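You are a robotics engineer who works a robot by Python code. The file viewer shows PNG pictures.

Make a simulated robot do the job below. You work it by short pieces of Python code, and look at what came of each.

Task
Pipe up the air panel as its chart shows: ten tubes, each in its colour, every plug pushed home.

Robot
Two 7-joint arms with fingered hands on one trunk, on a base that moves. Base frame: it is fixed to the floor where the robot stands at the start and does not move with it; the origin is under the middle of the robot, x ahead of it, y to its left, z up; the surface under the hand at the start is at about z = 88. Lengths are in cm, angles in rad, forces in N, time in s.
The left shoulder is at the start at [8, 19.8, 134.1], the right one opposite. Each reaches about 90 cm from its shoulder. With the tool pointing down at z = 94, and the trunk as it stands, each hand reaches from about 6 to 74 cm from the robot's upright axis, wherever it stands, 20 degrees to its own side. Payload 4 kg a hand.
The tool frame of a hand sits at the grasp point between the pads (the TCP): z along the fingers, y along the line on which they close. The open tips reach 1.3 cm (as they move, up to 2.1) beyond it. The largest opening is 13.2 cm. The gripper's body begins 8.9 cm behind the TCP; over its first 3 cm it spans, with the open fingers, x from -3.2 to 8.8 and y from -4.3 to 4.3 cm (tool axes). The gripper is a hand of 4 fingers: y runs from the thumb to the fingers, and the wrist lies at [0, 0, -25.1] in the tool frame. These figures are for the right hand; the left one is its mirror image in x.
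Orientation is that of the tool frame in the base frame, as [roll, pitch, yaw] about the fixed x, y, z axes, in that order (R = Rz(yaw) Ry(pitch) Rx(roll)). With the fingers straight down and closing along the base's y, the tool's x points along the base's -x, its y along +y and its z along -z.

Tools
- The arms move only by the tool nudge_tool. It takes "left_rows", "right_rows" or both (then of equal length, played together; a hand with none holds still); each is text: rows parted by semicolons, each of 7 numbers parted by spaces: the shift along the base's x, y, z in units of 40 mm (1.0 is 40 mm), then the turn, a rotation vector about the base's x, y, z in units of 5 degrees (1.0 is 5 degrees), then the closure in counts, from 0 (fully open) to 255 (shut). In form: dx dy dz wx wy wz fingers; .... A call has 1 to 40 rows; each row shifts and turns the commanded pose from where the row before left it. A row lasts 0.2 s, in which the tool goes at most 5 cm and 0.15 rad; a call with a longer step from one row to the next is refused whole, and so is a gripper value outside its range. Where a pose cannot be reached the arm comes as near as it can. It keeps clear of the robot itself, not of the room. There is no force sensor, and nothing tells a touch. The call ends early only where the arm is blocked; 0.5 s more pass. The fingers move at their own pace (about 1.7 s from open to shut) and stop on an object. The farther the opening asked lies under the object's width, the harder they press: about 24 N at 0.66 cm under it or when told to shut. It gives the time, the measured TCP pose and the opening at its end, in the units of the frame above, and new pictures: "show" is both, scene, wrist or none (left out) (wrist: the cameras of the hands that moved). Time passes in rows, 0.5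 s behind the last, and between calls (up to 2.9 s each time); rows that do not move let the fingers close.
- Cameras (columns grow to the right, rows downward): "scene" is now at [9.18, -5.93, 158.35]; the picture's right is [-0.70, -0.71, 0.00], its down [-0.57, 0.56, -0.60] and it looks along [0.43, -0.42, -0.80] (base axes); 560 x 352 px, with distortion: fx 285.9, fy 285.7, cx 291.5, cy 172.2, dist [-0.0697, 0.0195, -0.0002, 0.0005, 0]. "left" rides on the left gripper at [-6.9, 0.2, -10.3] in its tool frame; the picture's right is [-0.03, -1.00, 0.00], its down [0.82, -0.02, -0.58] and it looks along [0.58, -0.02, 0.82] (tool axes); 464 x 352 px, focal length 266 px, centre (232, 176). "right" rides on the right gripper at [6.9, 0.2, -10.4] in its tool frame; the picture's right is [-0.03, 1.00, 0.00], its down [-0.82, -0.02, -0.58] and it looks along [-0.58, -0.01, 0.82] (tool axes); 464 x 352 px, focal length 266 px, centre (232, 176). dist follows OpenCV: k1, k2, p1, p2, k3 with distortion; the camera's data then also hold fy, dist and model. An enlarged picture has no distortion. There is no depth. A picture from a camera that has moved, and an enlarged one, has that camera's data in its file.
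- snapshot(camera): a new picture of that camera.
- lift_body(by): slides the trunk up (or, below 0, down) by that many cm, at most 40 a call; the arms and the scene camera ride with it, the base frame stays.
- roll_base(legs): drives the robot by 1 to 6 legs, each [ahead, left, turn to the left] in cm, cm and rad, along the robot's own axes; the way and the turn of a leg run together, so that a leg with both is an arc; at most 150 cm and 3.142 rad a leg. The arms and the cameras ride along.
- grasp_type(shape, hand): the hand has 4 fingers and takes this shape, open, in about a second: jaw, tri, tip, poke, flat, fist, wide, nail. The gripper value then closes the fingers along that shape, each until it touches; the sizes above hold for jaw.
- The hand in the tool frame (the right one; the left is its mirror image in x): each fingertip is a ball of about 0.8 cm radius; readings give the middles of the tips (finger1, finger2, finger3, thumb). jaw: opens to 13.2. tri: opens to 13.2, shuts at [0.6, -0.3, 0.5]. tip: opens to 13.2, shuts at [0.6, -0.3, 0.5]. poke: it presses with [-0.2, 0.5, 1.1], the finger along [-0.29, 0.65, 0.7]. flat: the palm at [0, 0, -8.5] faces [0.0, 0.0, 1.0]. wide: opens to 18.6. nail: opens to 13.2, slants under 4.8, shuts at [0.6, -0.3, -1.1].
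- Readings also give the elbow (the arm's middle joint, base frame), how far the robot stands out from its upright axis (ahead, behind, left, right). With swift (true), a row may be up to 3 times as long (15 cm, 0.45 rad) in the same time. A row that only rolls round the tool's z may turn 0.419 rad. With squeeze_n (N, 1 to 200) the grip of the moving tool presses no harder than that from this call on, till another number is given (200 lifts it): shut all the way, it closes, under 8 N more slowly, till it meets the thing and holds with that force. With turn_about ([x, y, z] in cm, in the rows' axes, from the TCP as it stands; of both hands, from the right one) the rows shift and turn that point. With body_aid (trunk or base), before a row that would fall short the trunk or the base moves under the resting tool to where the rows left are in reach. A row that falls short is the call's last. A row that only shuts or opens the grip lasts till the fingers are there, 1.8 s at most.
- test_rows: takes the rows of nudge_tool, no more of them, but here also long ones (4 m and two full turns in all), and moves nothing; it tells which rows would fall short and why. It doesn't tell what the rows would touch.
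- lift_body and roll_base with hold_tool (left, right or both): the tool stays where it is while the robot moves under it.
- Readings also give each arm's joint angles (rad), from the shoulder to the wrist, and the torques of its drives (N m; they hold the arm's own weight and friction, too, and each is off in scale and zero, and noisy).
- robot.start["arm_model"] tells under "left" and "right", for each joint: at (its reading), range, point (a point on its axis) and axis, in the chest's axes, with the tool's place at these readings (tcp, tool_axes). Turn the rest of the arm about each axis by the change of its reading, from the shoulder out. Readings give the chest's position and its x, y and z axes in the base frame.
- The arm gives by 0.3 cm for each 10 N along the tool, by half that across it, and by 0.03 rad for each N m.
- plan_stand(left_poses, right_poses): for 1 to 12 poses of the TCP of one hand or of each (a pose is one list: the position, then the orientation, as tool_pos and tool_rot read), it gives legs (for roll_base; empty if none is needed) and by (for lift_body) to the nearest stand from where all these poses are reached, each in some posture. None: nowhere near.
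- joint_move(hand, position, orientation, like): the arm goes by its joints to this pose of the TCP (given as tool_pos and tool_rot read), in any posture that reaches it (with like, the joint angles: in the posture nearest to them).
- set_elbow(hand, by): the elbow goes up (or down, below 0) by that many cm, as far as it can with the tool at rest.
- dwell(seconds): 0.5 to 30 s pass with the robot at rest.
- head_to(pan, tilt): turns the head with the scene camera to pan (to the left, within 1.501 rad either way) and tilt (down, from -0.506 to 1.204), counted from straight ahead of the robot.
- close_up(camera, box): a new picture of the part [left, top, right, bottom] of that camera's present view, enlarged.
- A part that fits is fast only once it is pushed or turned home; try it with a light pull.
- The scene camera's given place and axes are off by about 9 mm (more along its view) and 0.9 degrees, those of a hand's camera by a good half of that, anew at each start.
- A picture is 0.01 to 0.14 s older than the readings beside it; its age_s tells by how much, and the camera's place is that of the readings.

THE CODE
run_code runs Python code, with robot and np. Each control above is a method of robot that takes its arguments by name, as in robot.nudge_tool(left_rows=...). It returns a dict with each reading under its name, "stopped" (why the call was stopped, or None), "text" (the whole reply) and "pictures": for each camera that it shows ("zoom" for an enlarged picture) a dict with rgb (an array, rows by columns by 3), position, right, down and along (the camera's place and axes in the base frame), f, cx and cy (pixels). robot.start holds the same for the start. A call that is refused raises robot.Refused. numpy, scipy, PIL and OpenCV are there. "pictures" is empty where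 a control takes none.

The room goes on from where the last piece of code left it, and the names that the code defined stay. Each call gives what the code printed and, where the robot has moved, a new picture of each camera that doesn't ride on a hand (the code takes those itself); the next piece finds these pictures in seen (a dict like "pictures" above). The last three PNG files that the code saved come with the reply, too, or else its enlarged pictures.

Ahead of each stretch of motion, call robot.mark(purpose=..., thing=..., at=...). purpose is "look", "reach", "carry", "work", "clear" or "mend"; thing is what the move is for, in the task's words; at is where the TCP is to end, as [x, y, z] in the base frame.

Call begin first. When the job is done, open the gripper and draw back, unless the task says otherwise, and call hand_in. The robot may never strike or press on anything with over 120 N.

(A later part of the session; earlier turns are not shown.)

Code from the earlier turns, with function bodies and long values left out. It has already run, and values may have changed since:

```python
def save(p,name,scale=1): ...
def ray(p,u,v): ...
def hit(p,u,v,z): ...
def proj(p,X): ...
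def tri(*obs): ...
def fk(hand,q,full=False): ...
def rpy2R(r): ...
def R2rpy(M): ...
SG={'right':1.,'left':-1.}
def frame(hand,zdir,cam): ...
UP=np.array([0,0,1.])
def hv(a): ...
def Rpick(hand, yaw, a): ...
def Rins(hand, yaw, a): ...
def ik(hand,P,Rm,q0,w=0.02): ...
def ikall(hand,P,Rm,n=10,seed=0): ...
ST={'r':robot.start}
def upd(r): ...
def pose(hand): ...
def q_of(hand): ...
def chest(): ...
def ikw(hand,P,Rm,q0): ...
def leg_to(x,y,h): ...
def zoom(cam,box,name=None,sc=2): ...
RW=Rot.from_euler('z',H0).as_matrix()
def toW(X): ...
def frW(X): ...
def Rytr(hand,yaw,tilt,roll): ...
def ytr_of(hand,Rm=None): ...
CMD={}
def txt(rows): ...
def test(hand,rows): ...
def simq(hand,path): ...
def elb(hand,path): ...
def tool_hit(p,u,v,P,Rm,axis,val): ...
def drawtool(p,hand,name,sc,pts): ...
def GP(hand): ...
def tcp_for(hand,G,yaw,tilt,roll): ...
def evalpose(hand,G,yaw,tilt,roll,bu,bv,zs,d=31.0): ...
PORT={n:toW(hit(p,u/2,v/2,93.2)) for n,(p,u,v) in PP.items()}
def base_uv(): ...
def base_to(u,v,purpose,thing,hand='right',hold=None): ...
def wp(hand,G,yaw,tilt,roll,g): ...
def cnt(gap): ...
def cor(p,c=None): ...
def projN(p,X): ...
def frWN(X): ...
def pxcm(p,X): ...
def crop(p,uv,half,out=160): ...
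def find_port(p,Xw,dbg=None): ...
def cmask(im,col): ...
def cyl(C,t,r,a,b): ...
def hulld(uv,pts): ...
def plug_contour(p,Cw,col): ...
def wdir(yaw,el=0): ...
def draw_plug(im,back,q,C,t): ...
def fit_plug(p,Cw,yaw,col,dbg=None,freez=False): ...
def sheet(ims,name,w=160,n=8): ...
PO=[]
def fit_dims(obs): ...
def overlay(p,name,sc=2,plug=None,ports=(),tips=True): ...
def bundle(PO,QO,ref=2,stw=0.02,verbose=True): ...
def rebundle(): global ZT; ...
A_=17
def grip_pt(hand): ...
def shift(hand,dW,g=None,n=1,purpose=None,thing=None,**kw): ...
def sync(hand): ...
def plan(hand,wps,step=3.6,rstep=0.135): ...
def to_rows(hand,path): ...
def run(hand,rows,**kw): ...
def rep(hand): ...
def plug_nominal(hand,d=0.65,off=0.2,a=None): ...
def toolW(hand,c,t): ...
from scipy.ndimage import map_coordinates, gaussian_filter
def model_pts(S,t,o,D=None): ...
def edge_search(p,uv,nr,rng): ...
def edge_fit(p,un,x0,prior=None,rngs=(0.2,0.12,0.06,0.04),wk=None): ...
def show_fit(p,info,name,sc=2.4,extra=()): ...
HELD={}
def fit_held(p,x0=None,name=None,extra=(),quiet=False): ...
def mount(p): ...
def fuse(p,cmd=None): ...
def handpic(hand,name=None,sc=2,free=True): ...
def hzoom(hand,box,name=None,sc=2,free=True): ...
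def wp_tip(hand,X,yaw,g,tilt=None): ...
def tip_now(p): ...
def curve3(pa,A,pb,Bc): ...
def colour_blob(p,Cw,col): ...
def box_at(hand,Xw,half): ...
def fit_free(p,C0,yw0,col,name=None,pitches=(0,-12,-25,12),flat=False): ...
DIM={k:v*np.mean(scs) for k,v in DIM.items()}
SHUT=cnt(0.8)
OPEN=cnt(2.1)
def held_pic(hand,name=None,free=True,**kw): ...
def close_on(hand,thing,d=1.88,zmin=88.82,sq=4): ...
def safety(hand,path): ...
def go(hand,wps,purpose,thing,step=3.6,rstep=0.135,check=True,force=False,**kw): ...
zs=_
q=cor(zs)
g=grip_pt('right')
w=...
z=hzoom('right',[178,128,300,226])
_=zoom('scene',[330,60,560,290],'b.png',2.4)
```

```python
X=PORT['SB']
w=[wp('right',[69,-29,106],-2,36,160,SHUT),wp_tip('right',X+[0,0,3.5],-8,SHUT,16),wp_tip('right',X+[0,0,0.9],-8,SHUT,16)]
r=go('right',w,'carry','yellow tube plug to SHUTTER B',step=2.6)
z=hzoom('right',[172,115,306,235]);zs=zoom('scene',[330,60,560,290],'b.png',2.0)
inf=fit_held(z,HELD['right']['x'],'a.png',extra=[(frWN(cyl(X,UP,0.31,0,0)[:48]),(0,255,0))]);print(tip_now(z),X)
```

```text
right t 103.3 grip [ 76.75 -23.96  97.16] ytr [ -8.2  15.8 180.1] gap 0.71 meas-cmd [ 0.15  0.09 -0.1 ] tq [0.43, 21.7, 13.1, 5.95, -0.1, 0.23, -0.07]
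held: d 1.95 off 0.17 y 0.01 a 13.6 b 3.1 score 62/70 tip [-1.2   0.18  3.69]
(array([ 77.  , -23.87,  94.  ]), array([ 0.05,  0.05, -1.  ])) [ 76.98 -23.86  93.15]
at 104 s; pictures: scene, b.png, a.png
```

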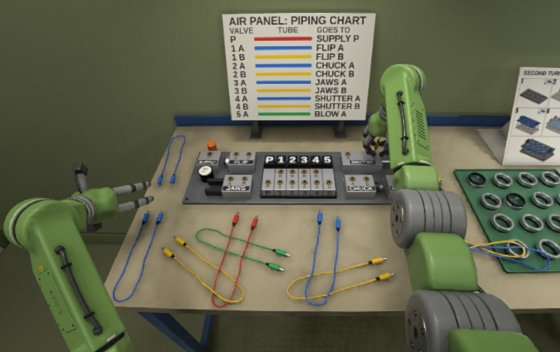

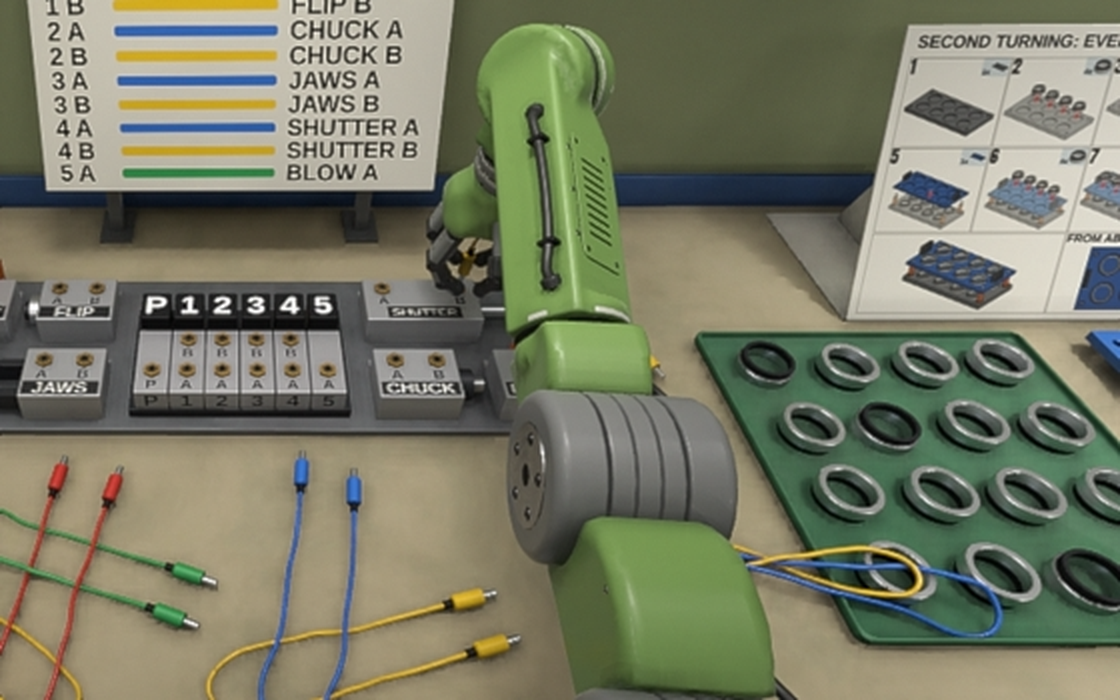

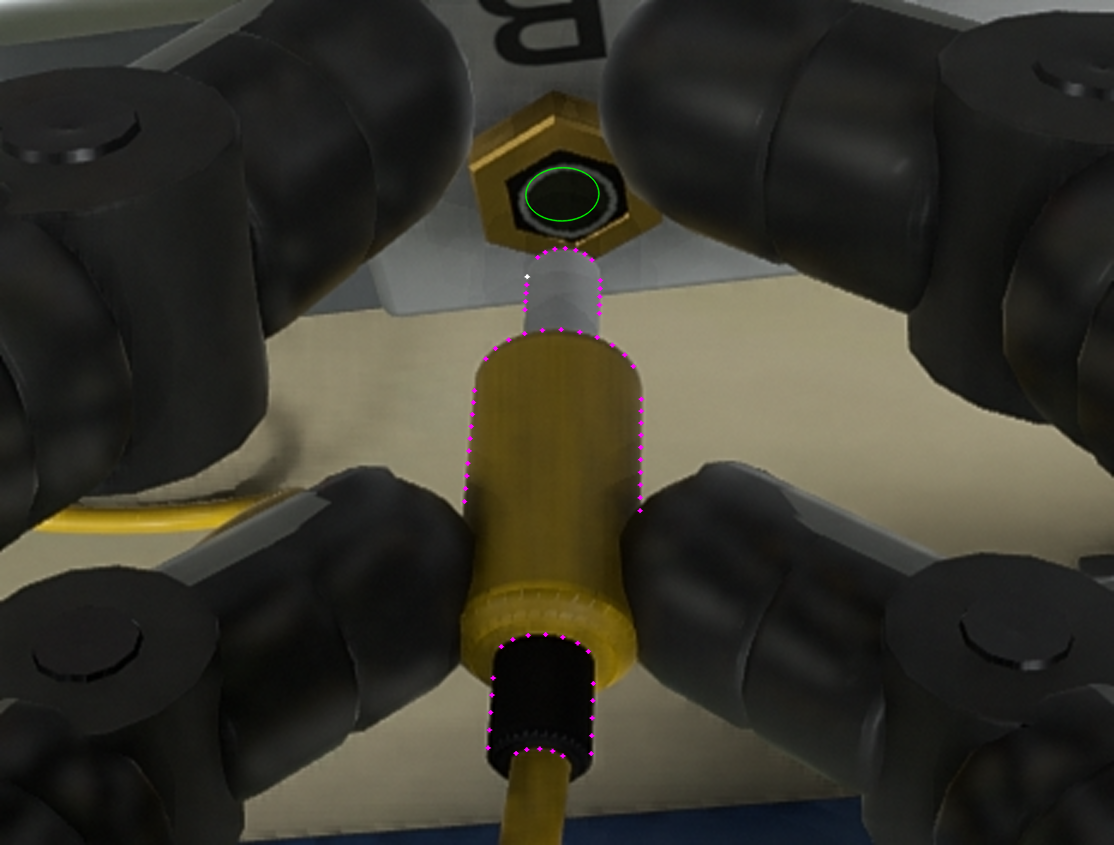

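```python
def find_ring(p,X,rng=0.45):
    q=cor(p);g=gaussian_filter(np.asarray(p['rgb']).astype(np.float32),(0.6,0.6,0));g=np.sqrt(g.min(2)+2)
    a=np.linspace(0,2*np.pi,40,endpoint=False);c=np.stack([np.cos(a),np.sin(a),0*a],1);k=pxcm(q,frW(X));u0=projN(q,frW(X))[0]
    rings=[projN(q,frWN(X+r_*c))-u0 for r_ in (0.30,0.385,0.46)]
    def sc(d):
        v=[map_coordinates(g,[(u0[1]+d[:,1:2]+r_[None,:,1]-0.5),(u0[0]+d[:,0:1]+r_[None,:,0]-0.5)],order=1,mode='nearest') for r_ in rings]
        return np.clip(np.minimum(v[1]-v[0],(v[1]-v[2])*1.5+0.5),-0.5,2.5).mean(1)
    best=np.zeros(2)
    for R_,st in ((rng*k,1.0),(1.5,0.15)):
        xs=np.arange(-R_,R_+1e-6,st);d=best+np.array([(x,y) for x in xs for y in xs]);s_=sc(d);top=s_>=s_.max()-0.03*abs(s_.max());best=d[top].mean(0) if st<1 else d[s_.argmax()]
    uv=u0+best;return toW(hit(q,uv[0],uv[1],X[2])),uv,float(s_.max())
Xp,uv,sc=find_ring(z,X);print(Xp,uv*2.4,sc)
tip,t=tip_now(z);PO.append((z,'SB',uv))
d=Xp-tip;lean=np.array([t[0],t[1],0])
tq0=np.array(ST['r']['right_joint torques'])
robot.mark(purpose='work',thing='yellow plug into SHUTTER B',at=list((CMD['right'][0]+RW@(d-[0,0,0.6])).round(1)))
def rowW(dW,g): return np.r_[RW@np.array(dW,float)/4,0,0,0,g]
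r=run('right',[rowW([d[0],d[1],d[2]+0.35],SHUT),rowW([0,0,-0.35],SHUT),rowW(lean*1+[0,0,-0.3],SHUT),rowW(lean*1+[0,0,-0.3],SHUT)]);rep('right')
z=hzoom('right',[172,115,306,235]);inf=fit_held(z,HELD['right']['x'],'a.png',extra=[(frWN(cyl(Xp,UP,0.385,0,0)[:48]),(0,255,0))]);print(tip_now(z),Xp)
```

```text
[ 77.06 -23.84  93.15] [566.61 200.74] 2.453888177871704
right t 105.5 grip [ 76.73 -23.88  95.89] ytr [ -7.8  15.9 179.5] gap 0.74 meas-cmd [-0.02  0.06  0.08] tq [-0.32, 20.09, 11.4, 4.99, 0.11, 0.2, -0.03]
held: d 1.82 off 0.10 y 0.02 a 12.8 b 0.7 score 59/70 tip [-1.2   0.06  3.56]
(array([ 77.01, -23.85,  92.71]), array([ 0.06,  0.01, -1.  ])) [ 77.06 -23.84  93.15]
at 105 s; pictures: scene, a.png
```

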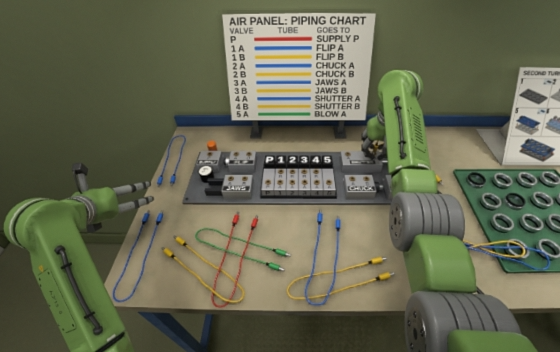

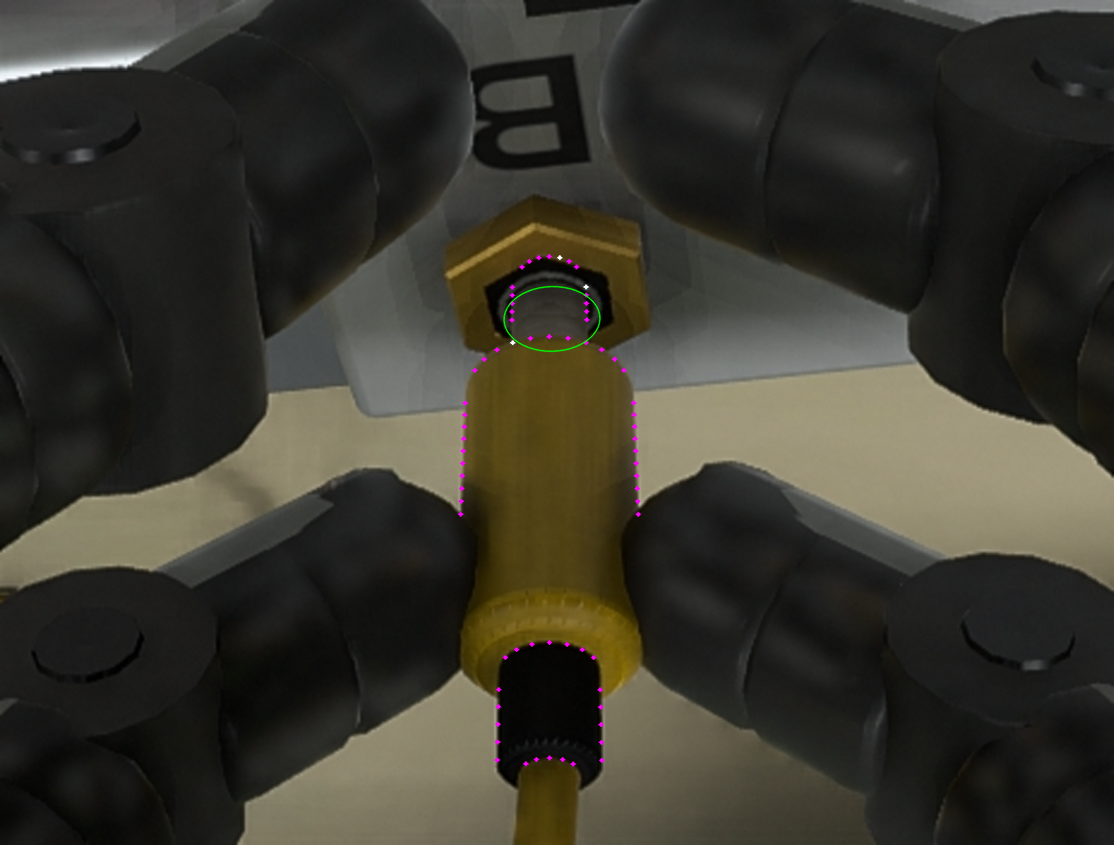

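```python
HARD=cnt(0.5)
robot.mark(purpose='work',thing='yellow plug into SHUTTER B',at=list((CMD['right'][0]-[0,0,1.1]).round(1)))
r=run('right',[rowW([0.05,0,0],HARD),rowW([0.05,0,0],HARD),rowW([0,0,-0.35],HARD),rowW([0,0,-0.35],HARD),rowW([0,0,-0.35],HARD)],squeeze_n=24);rep('right');print(r['right_fingertips'])
z=hzoom('right',[172,115,306,235],free=False);inf=fit_held(z,HELD['right']['x'],'a.png');print(tip_now(z),Xp)
```

```text
right t 107.0 grip [ 76.77 -23.84  94.69] ytr [ -8.3  15.8 180.1] gap 0.5 meas-cmd [-0.08  0.09 -0.07] tq [-0.53, 21.45, 12.2, 5.41, 0.1, 0.17, 0.0]
[[1.76, 1.0, 0.42], [-1.79, 1.16, 0.65], [-1.76, -1.21, 0.64], [1.79, -1.01, 0.48]]
held: d 1.31 off -0.70 y 0.11 a 15.0 b -0.0 score 27/70 tip [-0.45  0.11  2.85]
(array([ 76.14, -23.56,  92.03]), array([ 0.02, -0.  , -1.  ])) [ 77.06 -23.84  93.15]
at 107 s; pictures: scene, a.png
```

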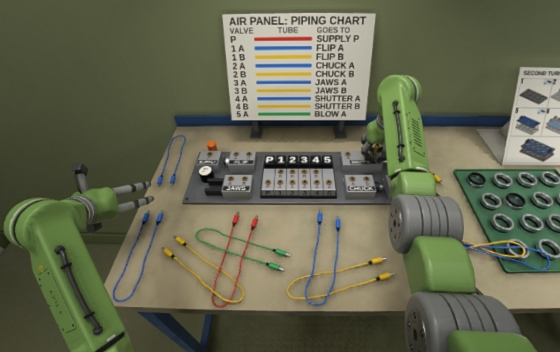

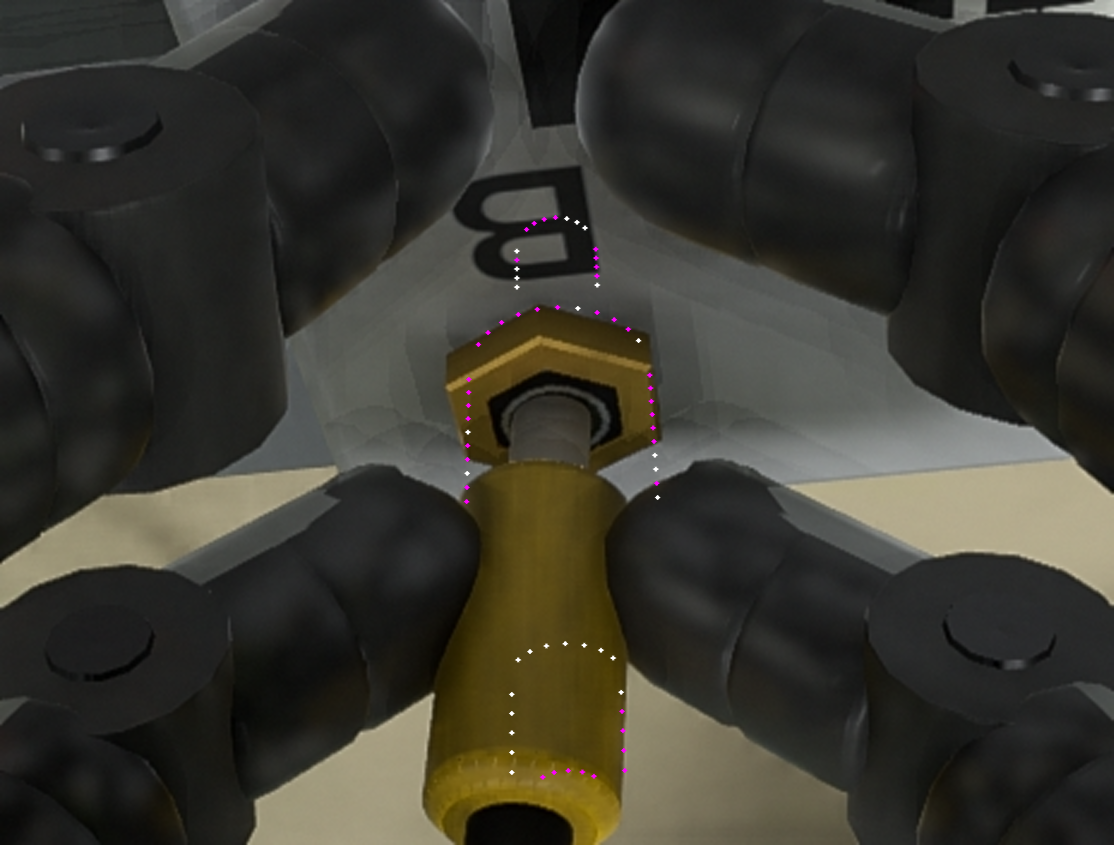

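```python
robot.mark(purpose='mend',thing='yellow plug at SHUTTER B',at=list(CMD['right'][0].round(1)))
r=run('right',[rowW([0,0,0],HARD)],squeeze_n=4);rep('right');print(r['right_fingertips'])
z=hzoom('right',[172,140,306,260],free=False);zs=zoom('scene',[355,125,400,165],'b.png',2)
def fit_held(p,x0=None,name=None,extra=(),quiet=False,wk=None,more=()):
    hand=p['hand'];sg=SG[hand]
    def tl(x):
        a,b=np.radians(x[3]*30),np.radians(x[4]*30)
        t=np.array([np.sin(a)*sg*np.cos(b),np.sin(b),np.cos(a)*np.cos(b)]);n=np.array([np.cos(a)*sg,0,-np.sin(a)])
        return GP(hand)+x[0]*t-x[1]*n+np.array([0,x[2],0]),t
    def un(x): S,t=tl(x);return p['P']+p['R']@S,p['R']@t,DIM
    best=None;starts=([x0] if x0 is not None else [])+list(more)
    starts+=[[d,0.1,y,a/30,0] for d in (1.9,1.6,2.15) for y in (0,) for a in (A_,A_-10,A_+10)]+[[1.9,0.1,y,A_/30,0] for y in (-0.25,0.25)]
    for s0 in starts:
        x,info=edge_fit(p,un,s0,prior=lambda x:np.array([(x[1]-0.15)/0.3]),wk=wk)
        sc=(info['w']/(1+(info['res']/np.maximum(info['w'],0.05)/1.5)**2)).sum()
        if best is None or sc>best[0]: best=(sc,x,info)
        if sc>0.68*(len(info['w']) if wk is None else np.array(wk)[info['K']].sum()): break
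    sc,x,info=best;S,t=tl(x);HELD[hand]=dict(x=x,S=S,t=t,tip=S+1.28*t,sc=sc)
    if not quiet: print('held: d %.2f off %.2f y %.2f a %.1f b %.1f score %.0f'%(x[0],x[1],x[2],x[3]*30,x[4]*30,sc))
    if name: show_fit(p,info,name,extra=extra)
    return info
INK=[0.5,0,1,1,1,1,1]
inf=fit_held(z,[0.7,0.5,0,27/30,4/30],'a.png',wk=INK,more=[[d,o,0,a/30,4/30] for d in (0.6,0.9) for o in (0.3,0.6) for a in (20,28,35)]);print(tip_now(z),Xp)
```

```text
right t 107.3 grip [ 76.79 -23.84  94.68] ytr [ -8.4  15.9 180.1] gap 0.49 meas-cmd [-0.06  0.09 -0.08] tq [-0.85, 20.93, 12.22, 5.14, 0.04, 0.21, 0.03]
[[1.76, 1.0, 0.42], [-1.79, 1.16, 0.65], [-1.76, -1.21, 0.64], [1.79, -1.01, 0.48]]
held: d 0.74 off 0.27 y -0.06 a 15.4 b 4.0 score 38
(array([ 77.09, -23.73,  92.64]), array([ 0.02,  0.07, -1.  ])) [ 77.06 -23.84  93.15]
at 107 s; pictures: scene, b.png, a.png
```

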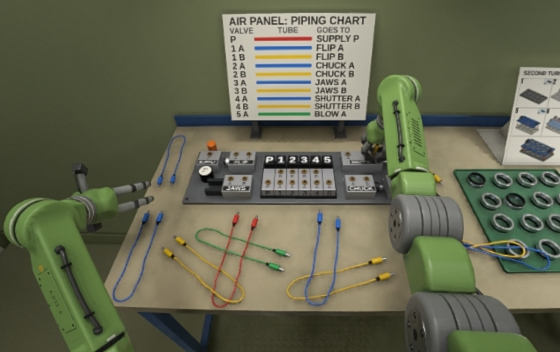

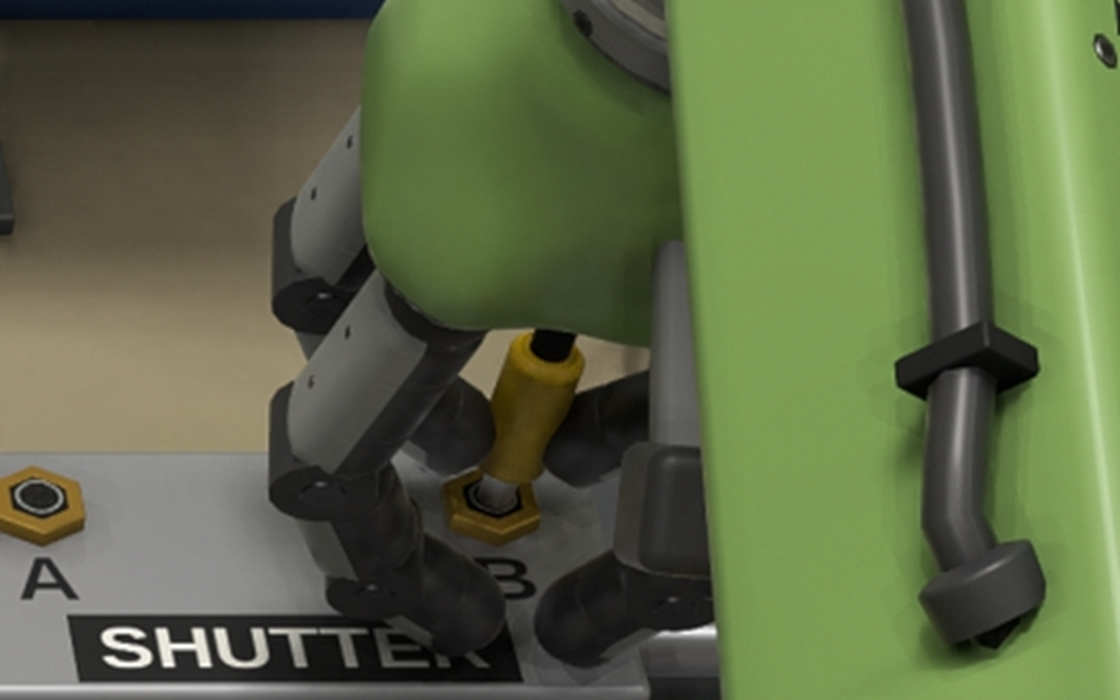

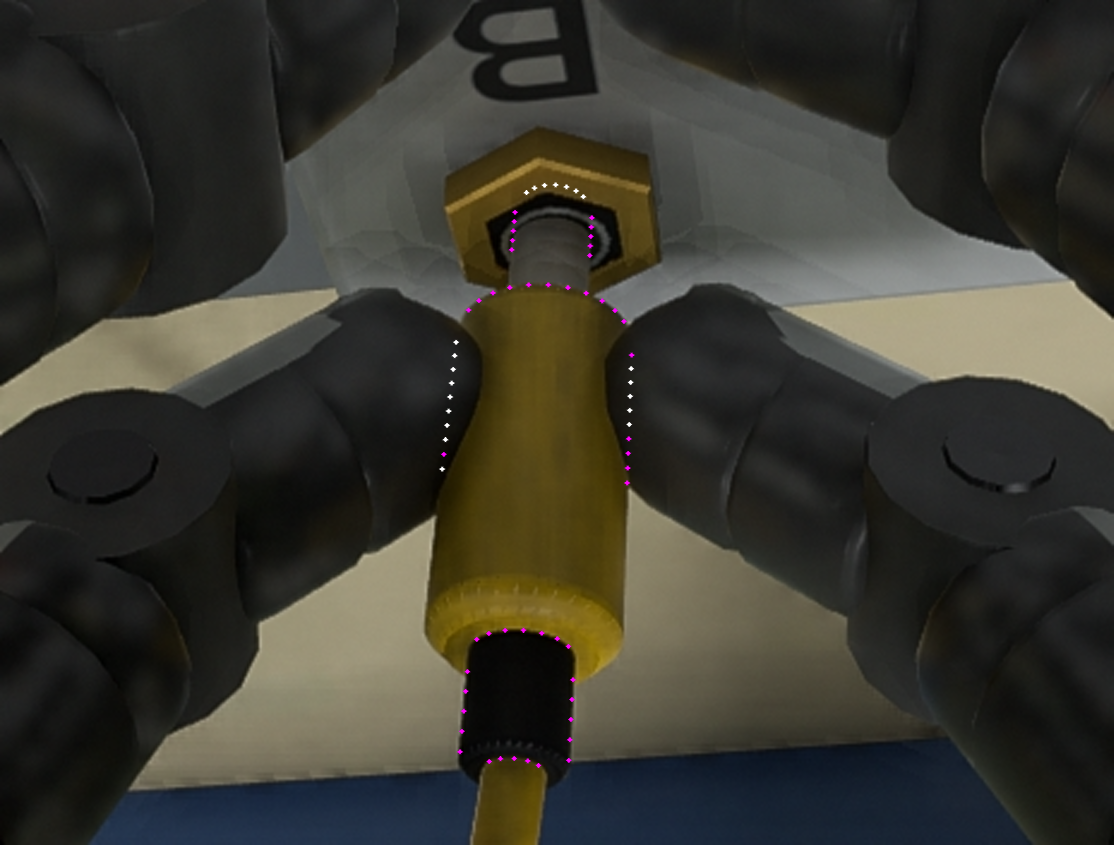

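```python
SHUT=cnt(0.55)
h=HELD['right'];P,Rm=z['P'],z['R']
want=toW(P+Rm@(h['S']-1.9*h['t']));want[:2]=0.5*want[:2]+0.5*Xp[:2];dv=want-toW(P+Rm@GP('right'));print(dv)
robot.mark(purpose='mend',thing='yellow plug at SHUTTER B (grip higher)',at=list((CMD['right'][0]+RW@dv).round(1)))
r=run('right',[rowW([0,0,0],cnt(1.6)),rowW(dv,cnt(1.6)),rowW([0,0,0],cnt(1.6)),rowW([0,0,0],SHUT)],squeeze_n=24);rep('right')
z1=hzoom('right',[172,125,306,245])
robot.mark(purpose='work',thing='yellow plug into SHUTTER B',at=list((CMD['right'][0]-[0,0,1.1]).round(1)))
r=run('right',[rowW([0,0,-0.37],SHUT)]*3);rep('right');print(r['right_fingertips'])
z=hzoom('right',[172,125,306,245],free=False)
fit_held(z1,[1.9,0.05,0,16/30,0],'b.png',wk=INK);print(tip_now(z1))
inf=fit_held(z,HELD['right']['x'],'a.png',wk=[0,0,1,0.5,1,1,1]);print(tip_now(z),Xp)
```

```text
[ 0.25 -0.12  1.16]
right t 109.6 grip [ 77.21 -24.02  95.8 ] ytr [ -8.3  15.8 180.1] gap 0.86 meas-cmd [ 0.1   0.03 -0.12] tq [-0.86, 22.13, 13.37, 7.02, 0.06, 0.16, -0.02]
right t 110.8 grip [ 77.2  -23.97  95.3 ] ytr [ -8.4  16.3 180.1] gap 0.86 meas-cmd [0.1  0.08 0.48] tq [-0.47, 16.61, 9.5, 4.12, -0.01, -0.16, 0.01]
[[1.85, 0.53, 0.12], [-1.79, 1.15, 0.42], [-1.78, -1.12, 0.35], [1.82, -0.61, 0.28]]
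held: d 1.69 off -0.25 y 0.03 a 13.7 b 2.9 score 47
(array([ 76.99, -23.81,  92.88]), array([ 0.04,  0.05, -1.  ]))
held: d 1.59 off -0.24 y 0.03 a 15.4 b 2.4 score 42
(array([ 76.96, -23.83,  92.36]), array([ 0.02,  0.04, -1.  ])) [ 77.06 -23.84  93.15]
at 111 s; pictures: scene, b.png, a.png
```

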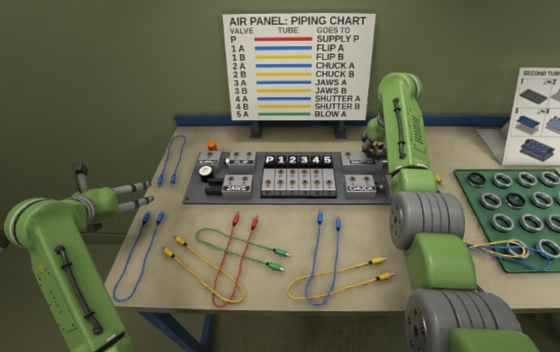

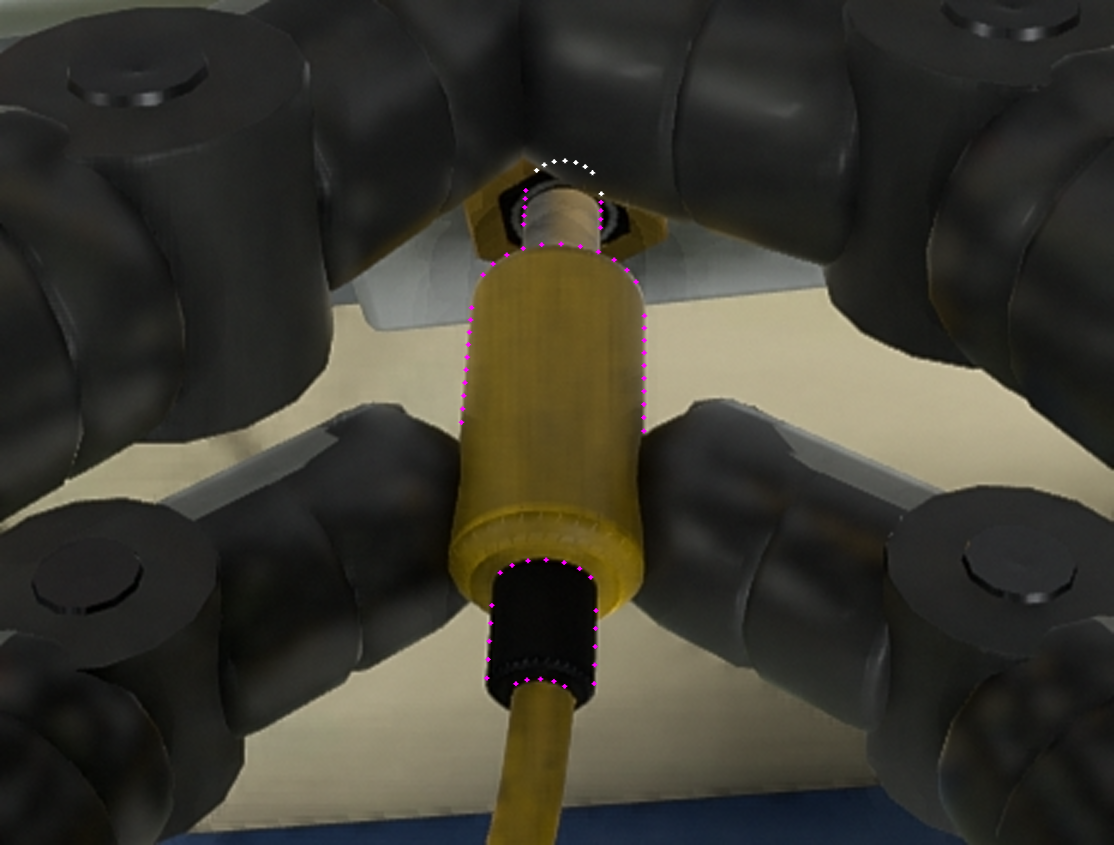

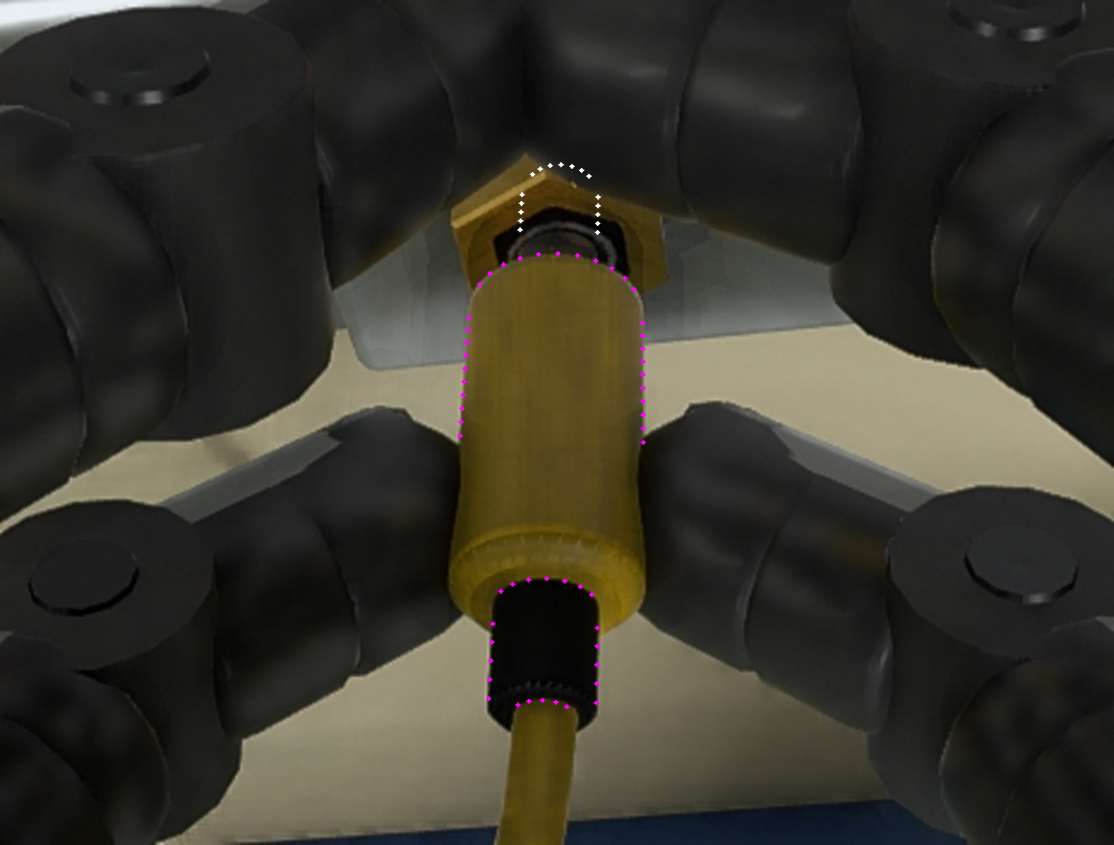

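```python
r=run('right',[rowW([0,0,-0.3],SHUT)]*2);rep('right');print(r['right_fingertips'])
z=hzoom('right',[172,125,306,245],free=False);zs=zoom('scene',[355,125,400,165],'b.png',2)
inf=fit_held(z,HELD['right']['x'],'a.png',wk=[0,0,1,0.5,1,1,1]);print(tip_now(z),Xp)
```

```text
right t 111.7 grip [ 77.27 -23.9   95.1 ] ytr [ -8.1  16.7 179.9] gap 0.9 meas-cmd [0.16 0.16 0.86] tq [-0.4, 14.03, 6.98, 1.96, 0.12, -0.42, -0.01]
[[1.85, 0.53, 0.12], [-1.79, 1.15, 0.42], [-1.78, -1.12, 0.35], [1.82, -0.61, 0.28]]
held: d 1.50 off -0.26 y 0.02 a 16.4 b 1.1 score 42
(array([ 77.01, -23.76,  92.26]), array([ 0.01,  0.02, -1.  ])) [ 77.06 -23.84  93.15]
at 112 s; pictures: scene, b.png, a.png
```

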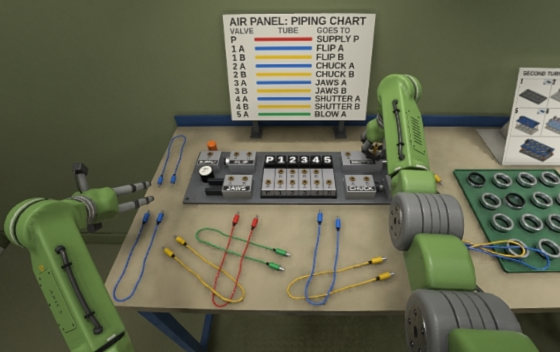

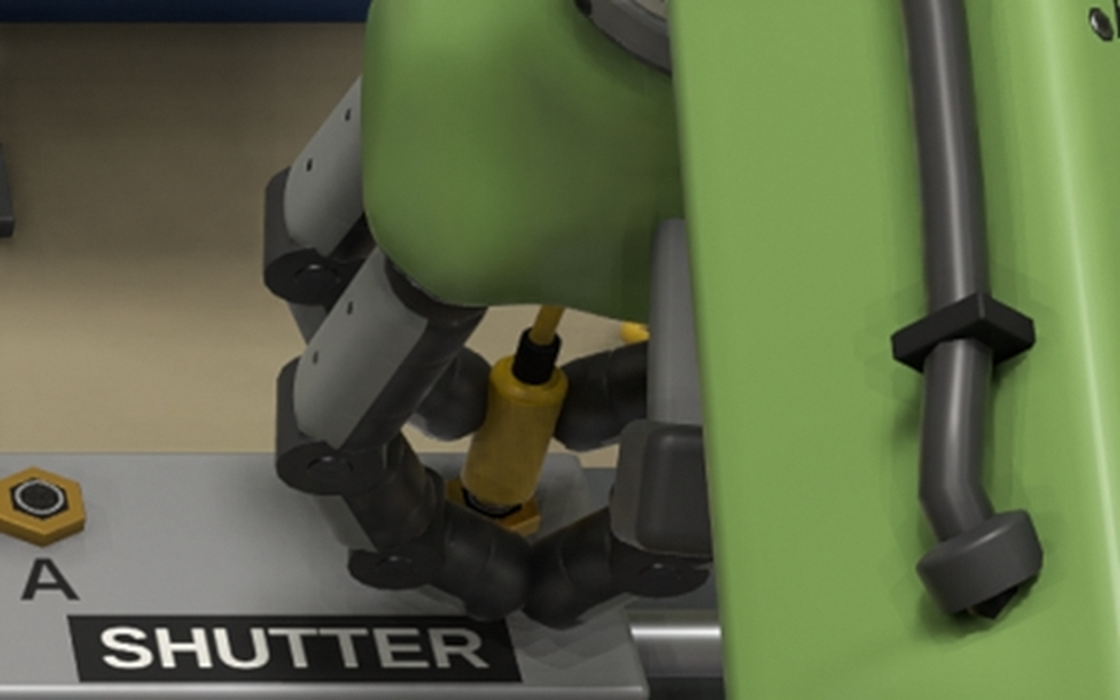

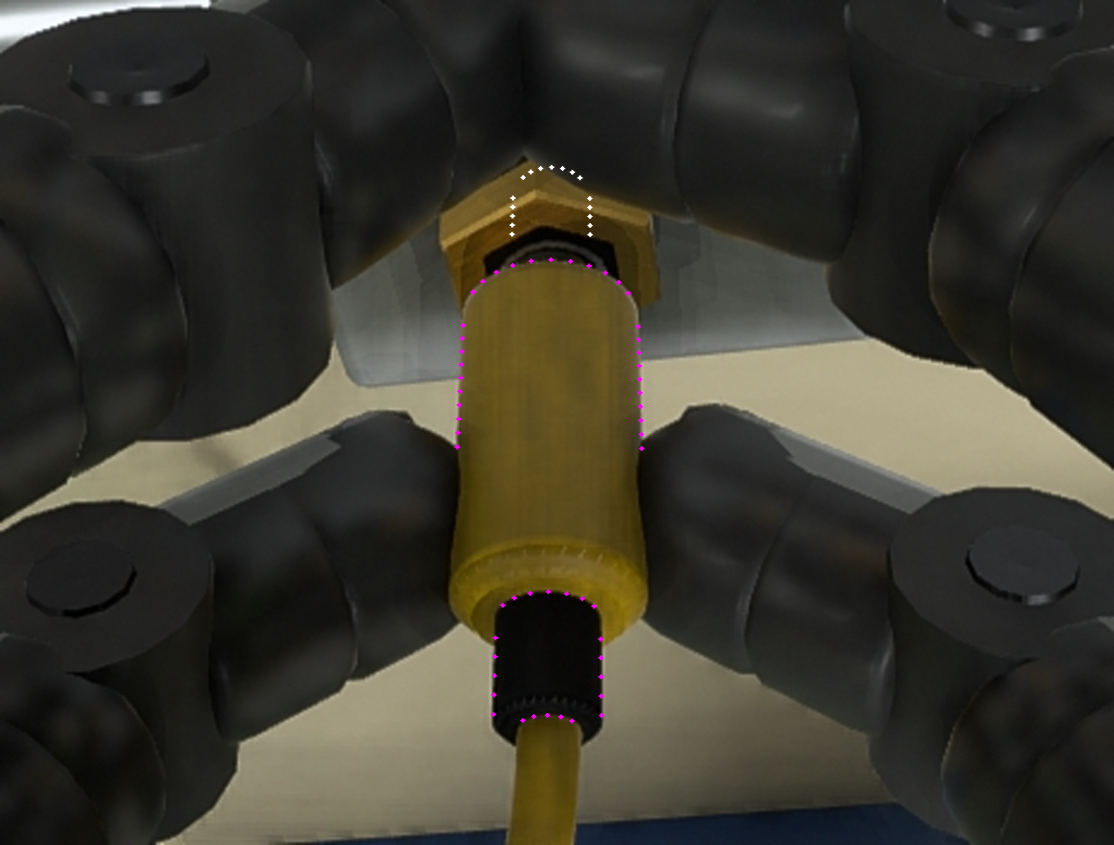

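```python
r=run('right',[rowW([-0.05,-0.05,-0.4],SHUT)]*2);rep('right');print(r['right_fingertips'])
z=hzoom('right',[172,125,306,245],free=False)
inf=fit_held(z,HELD['right']['x'],'a.png',wk=[0,0,1,0.5,1,1,1]);print(tip_now(z),Xp)
```

```text
right t 112.5 grip [ 77.24 -24.    94.52] ytr [ -7.5  17.  179.5] gap 0.91 meas-cmd [0.23 0.14 1.07] tq [0.65, 10.75, 4.85, 0.54, -0.16, -1.35, 0.04]
[[1.85, 0.53, 0.12], [-1.79, 1.15, 0.42], [-1.73, -1.06, 0.27], [1.82, -0.61, 0.28]]
held: d 1.52 off -0.28 y 0.05 a 21.4 b 1.1 score 35
(array([ 76.73, -23.82,  91.67]), array([-0.07,  0.03, -1.  ])) [ 77.06 -23.84  93.15]
at 112 s; pictures: scene, a.png
```

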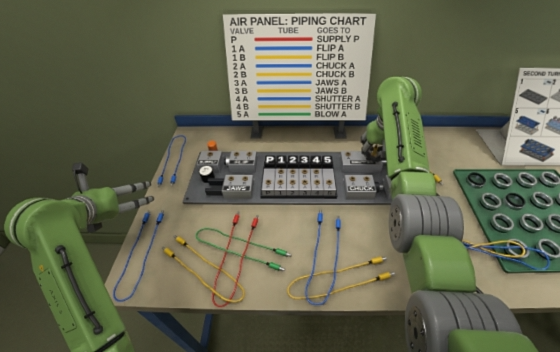

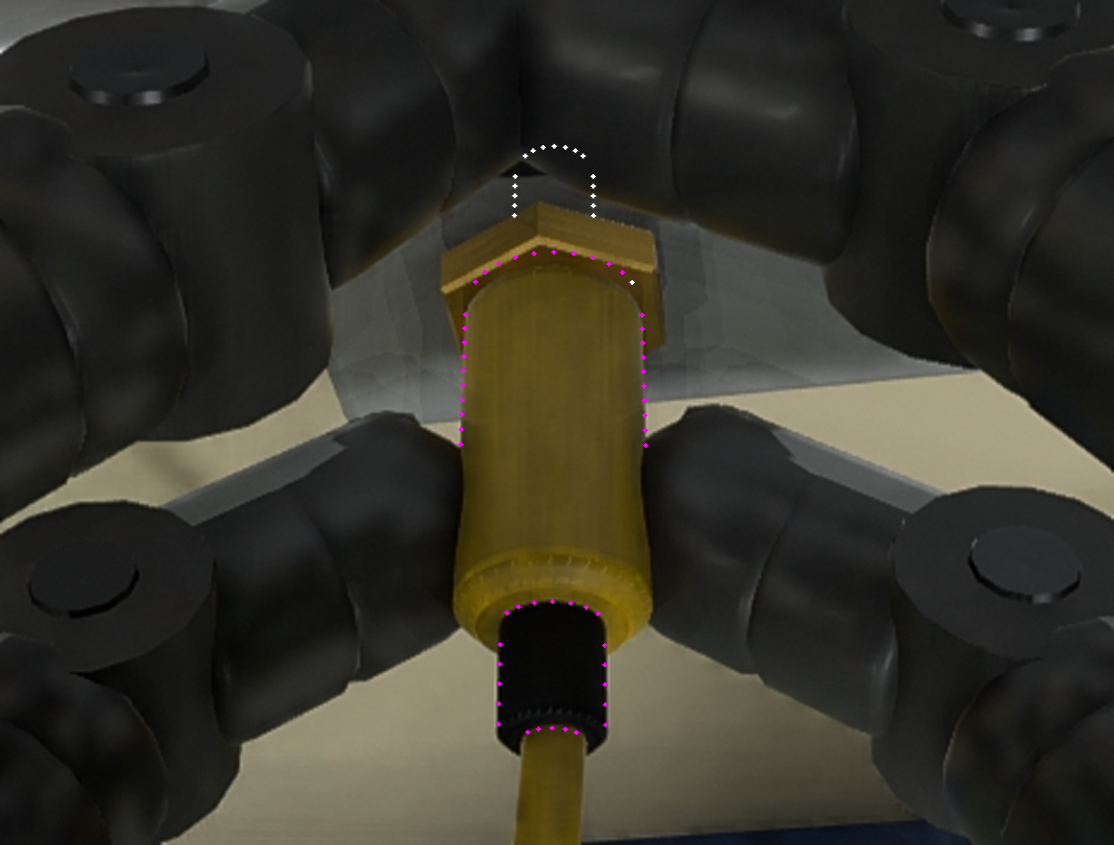

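```python
robot.mark(purpose='work',thing='light pull on the yellow plug in SHUTTER B',at=list((CMD['right'][0]+[0,0,1.4]).round(1)))
r=run('right',[rowW([0,0,0.7],SHUT),rowW([0,0,0.7],SHUT)]);rep('right')
z=hzoom('right',[172,125,306,245],'a.png',2.4,free=False)
inf=fit_held(z,[1.4,-0.25,0,16/30,0],'b.png',wk=[0,0,1,0,1,1,1]);print(tip_now(z),Xp)
```

```text
right t 113.3 grip [ 77.11 -23.98  94.87] ytr [ -7.8  16.  179.7] gap 0.85 meas-cmd [0.1  0.17 0.05] tq [0.75, 21.21, 12.05, 5.51, -0.5, -0.45, -0.01]
held: d 1.58 off -0.21 y 0.10 a 12.8 b 1.0 score 38
(array([ 77.06, -23.78,  91.91]), array([ 0.06,  0.01, -1.  ])) [ 77.06 -23.84  93.15]
at 113 s; pictures: scene, a.png, b.png
```

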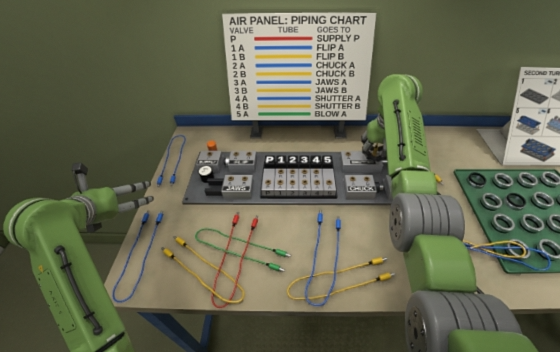

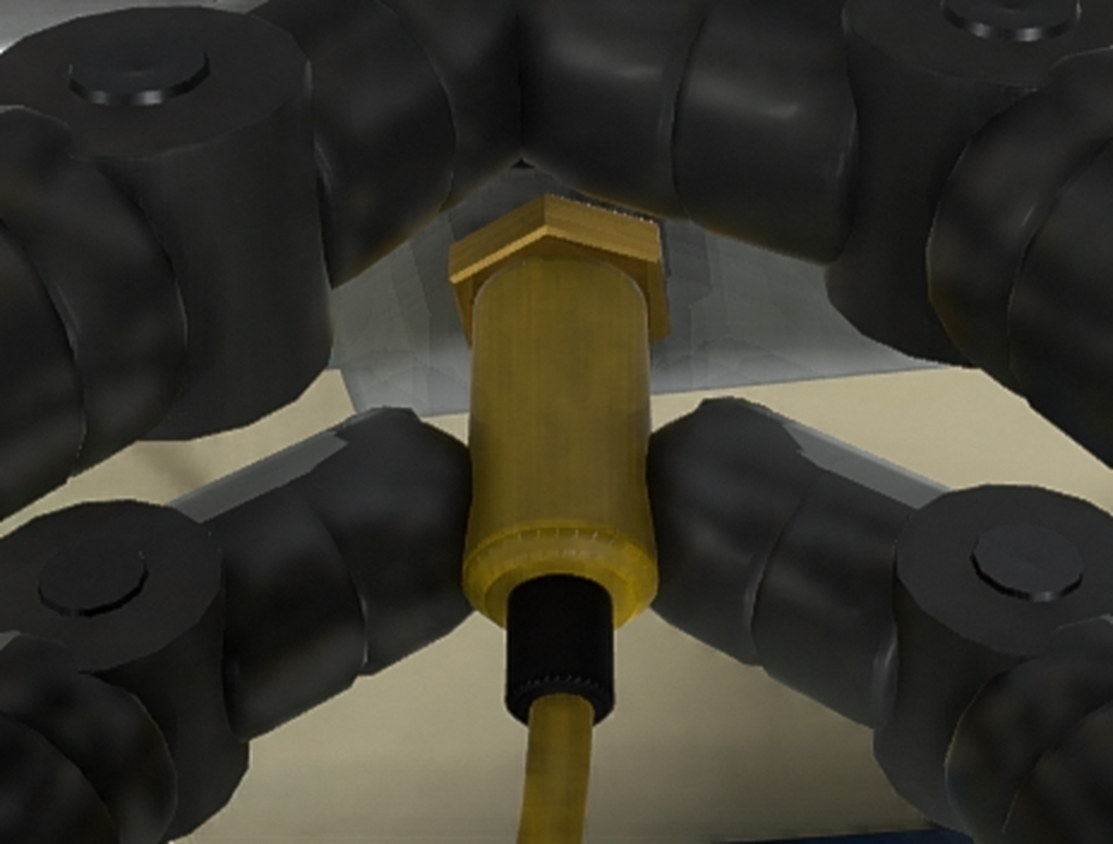

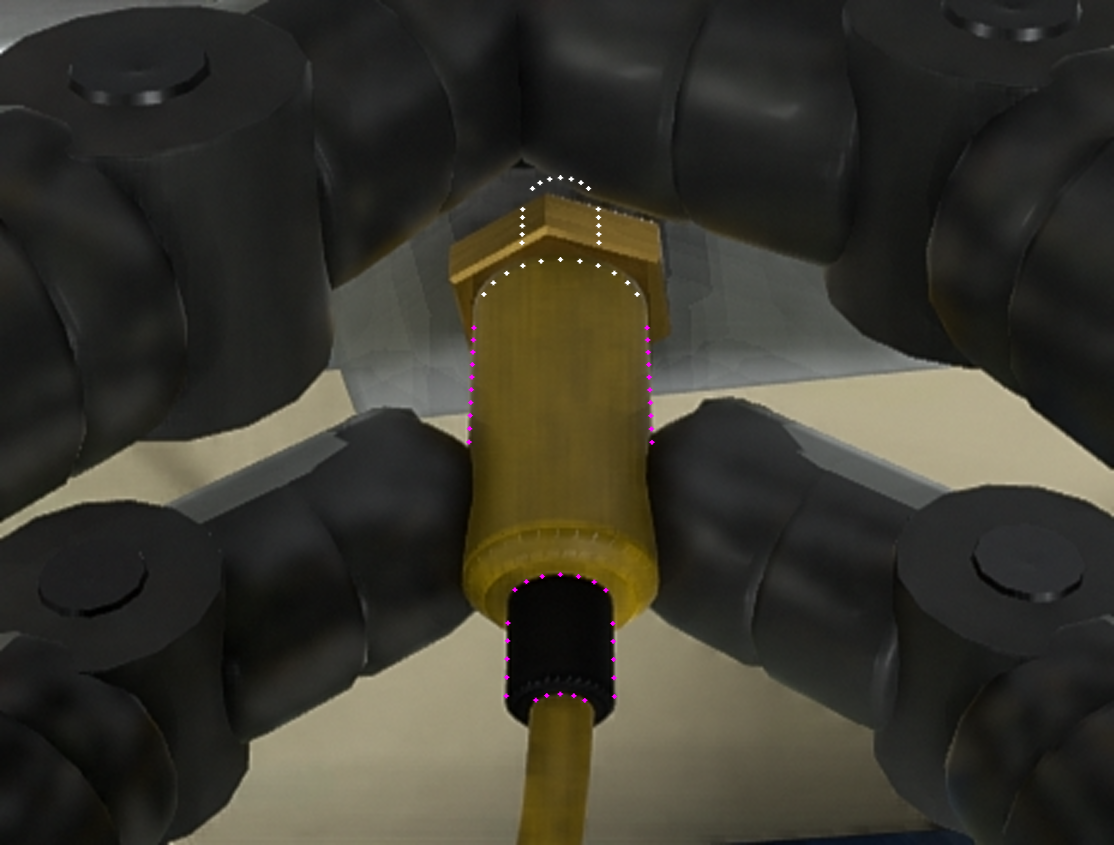

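```python
r=run('right',[rowW([0,0,0.35],SHUT)]);rep('right')
z=hzoom('right',[172,125,306,245],'a.png',1.5,free=False)
inf=fit_held(z,HELD['right']['x'],wk=[0,0,1,0,1,1,1]);tp=tip_now(z)[0];print(tp)
if tp[2]<92.08:
    robot.mark(purpose='clear',thing='yellow plug in SHUTTER B',at=list(CMD['right'][0].round(1)))
    r=run('right',[rowW([0,0,-0.3],SHUT),rowW([0,0,0],OPEN)],squeeze_n=4)
    g=grip_pt('right')
    r=go('right',[wp('right',g+[-1.8,0.25,3],-8,16,180,OPEN),wp('right',g+[-7,0,9],-8,24,165,OPEN),wp('right',[60,-33,107],-5,42,70,OPEN),wp('right',[58,-42,104],0,50,0,OPEN)],'clear','yellow plug in SHUTTER B')
    handpic('right','r.png');_=zoom('scene',[330,110,520,270],'b.png',2.4)
```

```text
right t 114.0 grip [ 77.1  -24.08  94.93] ytr [ -7.5  15.5 179.3] gap 0.82 meas-cmd [ 0.09  0.07 -0.22] tq [0.86, 23.33, 14.3, 6.61, -0.36, -0.43, 0.05]
held: d 1.69 off -0.22 y 0.11 a 13.1 b 1.3 score 37
[ 76.97 -23.91  91.86]
right t 121.4 grip [ 57.98 -41.78 103.92] ytr [ 0.1 50.   0.1] gap 2.17 meas-cmd [-0.02  0.23 -0.08] tq [-0.29, 11.27, 12.82, 6.39, 0.36, 0.86, -0.08]
at 121 s; pictures: scene, a.png, r.png, b.png
```

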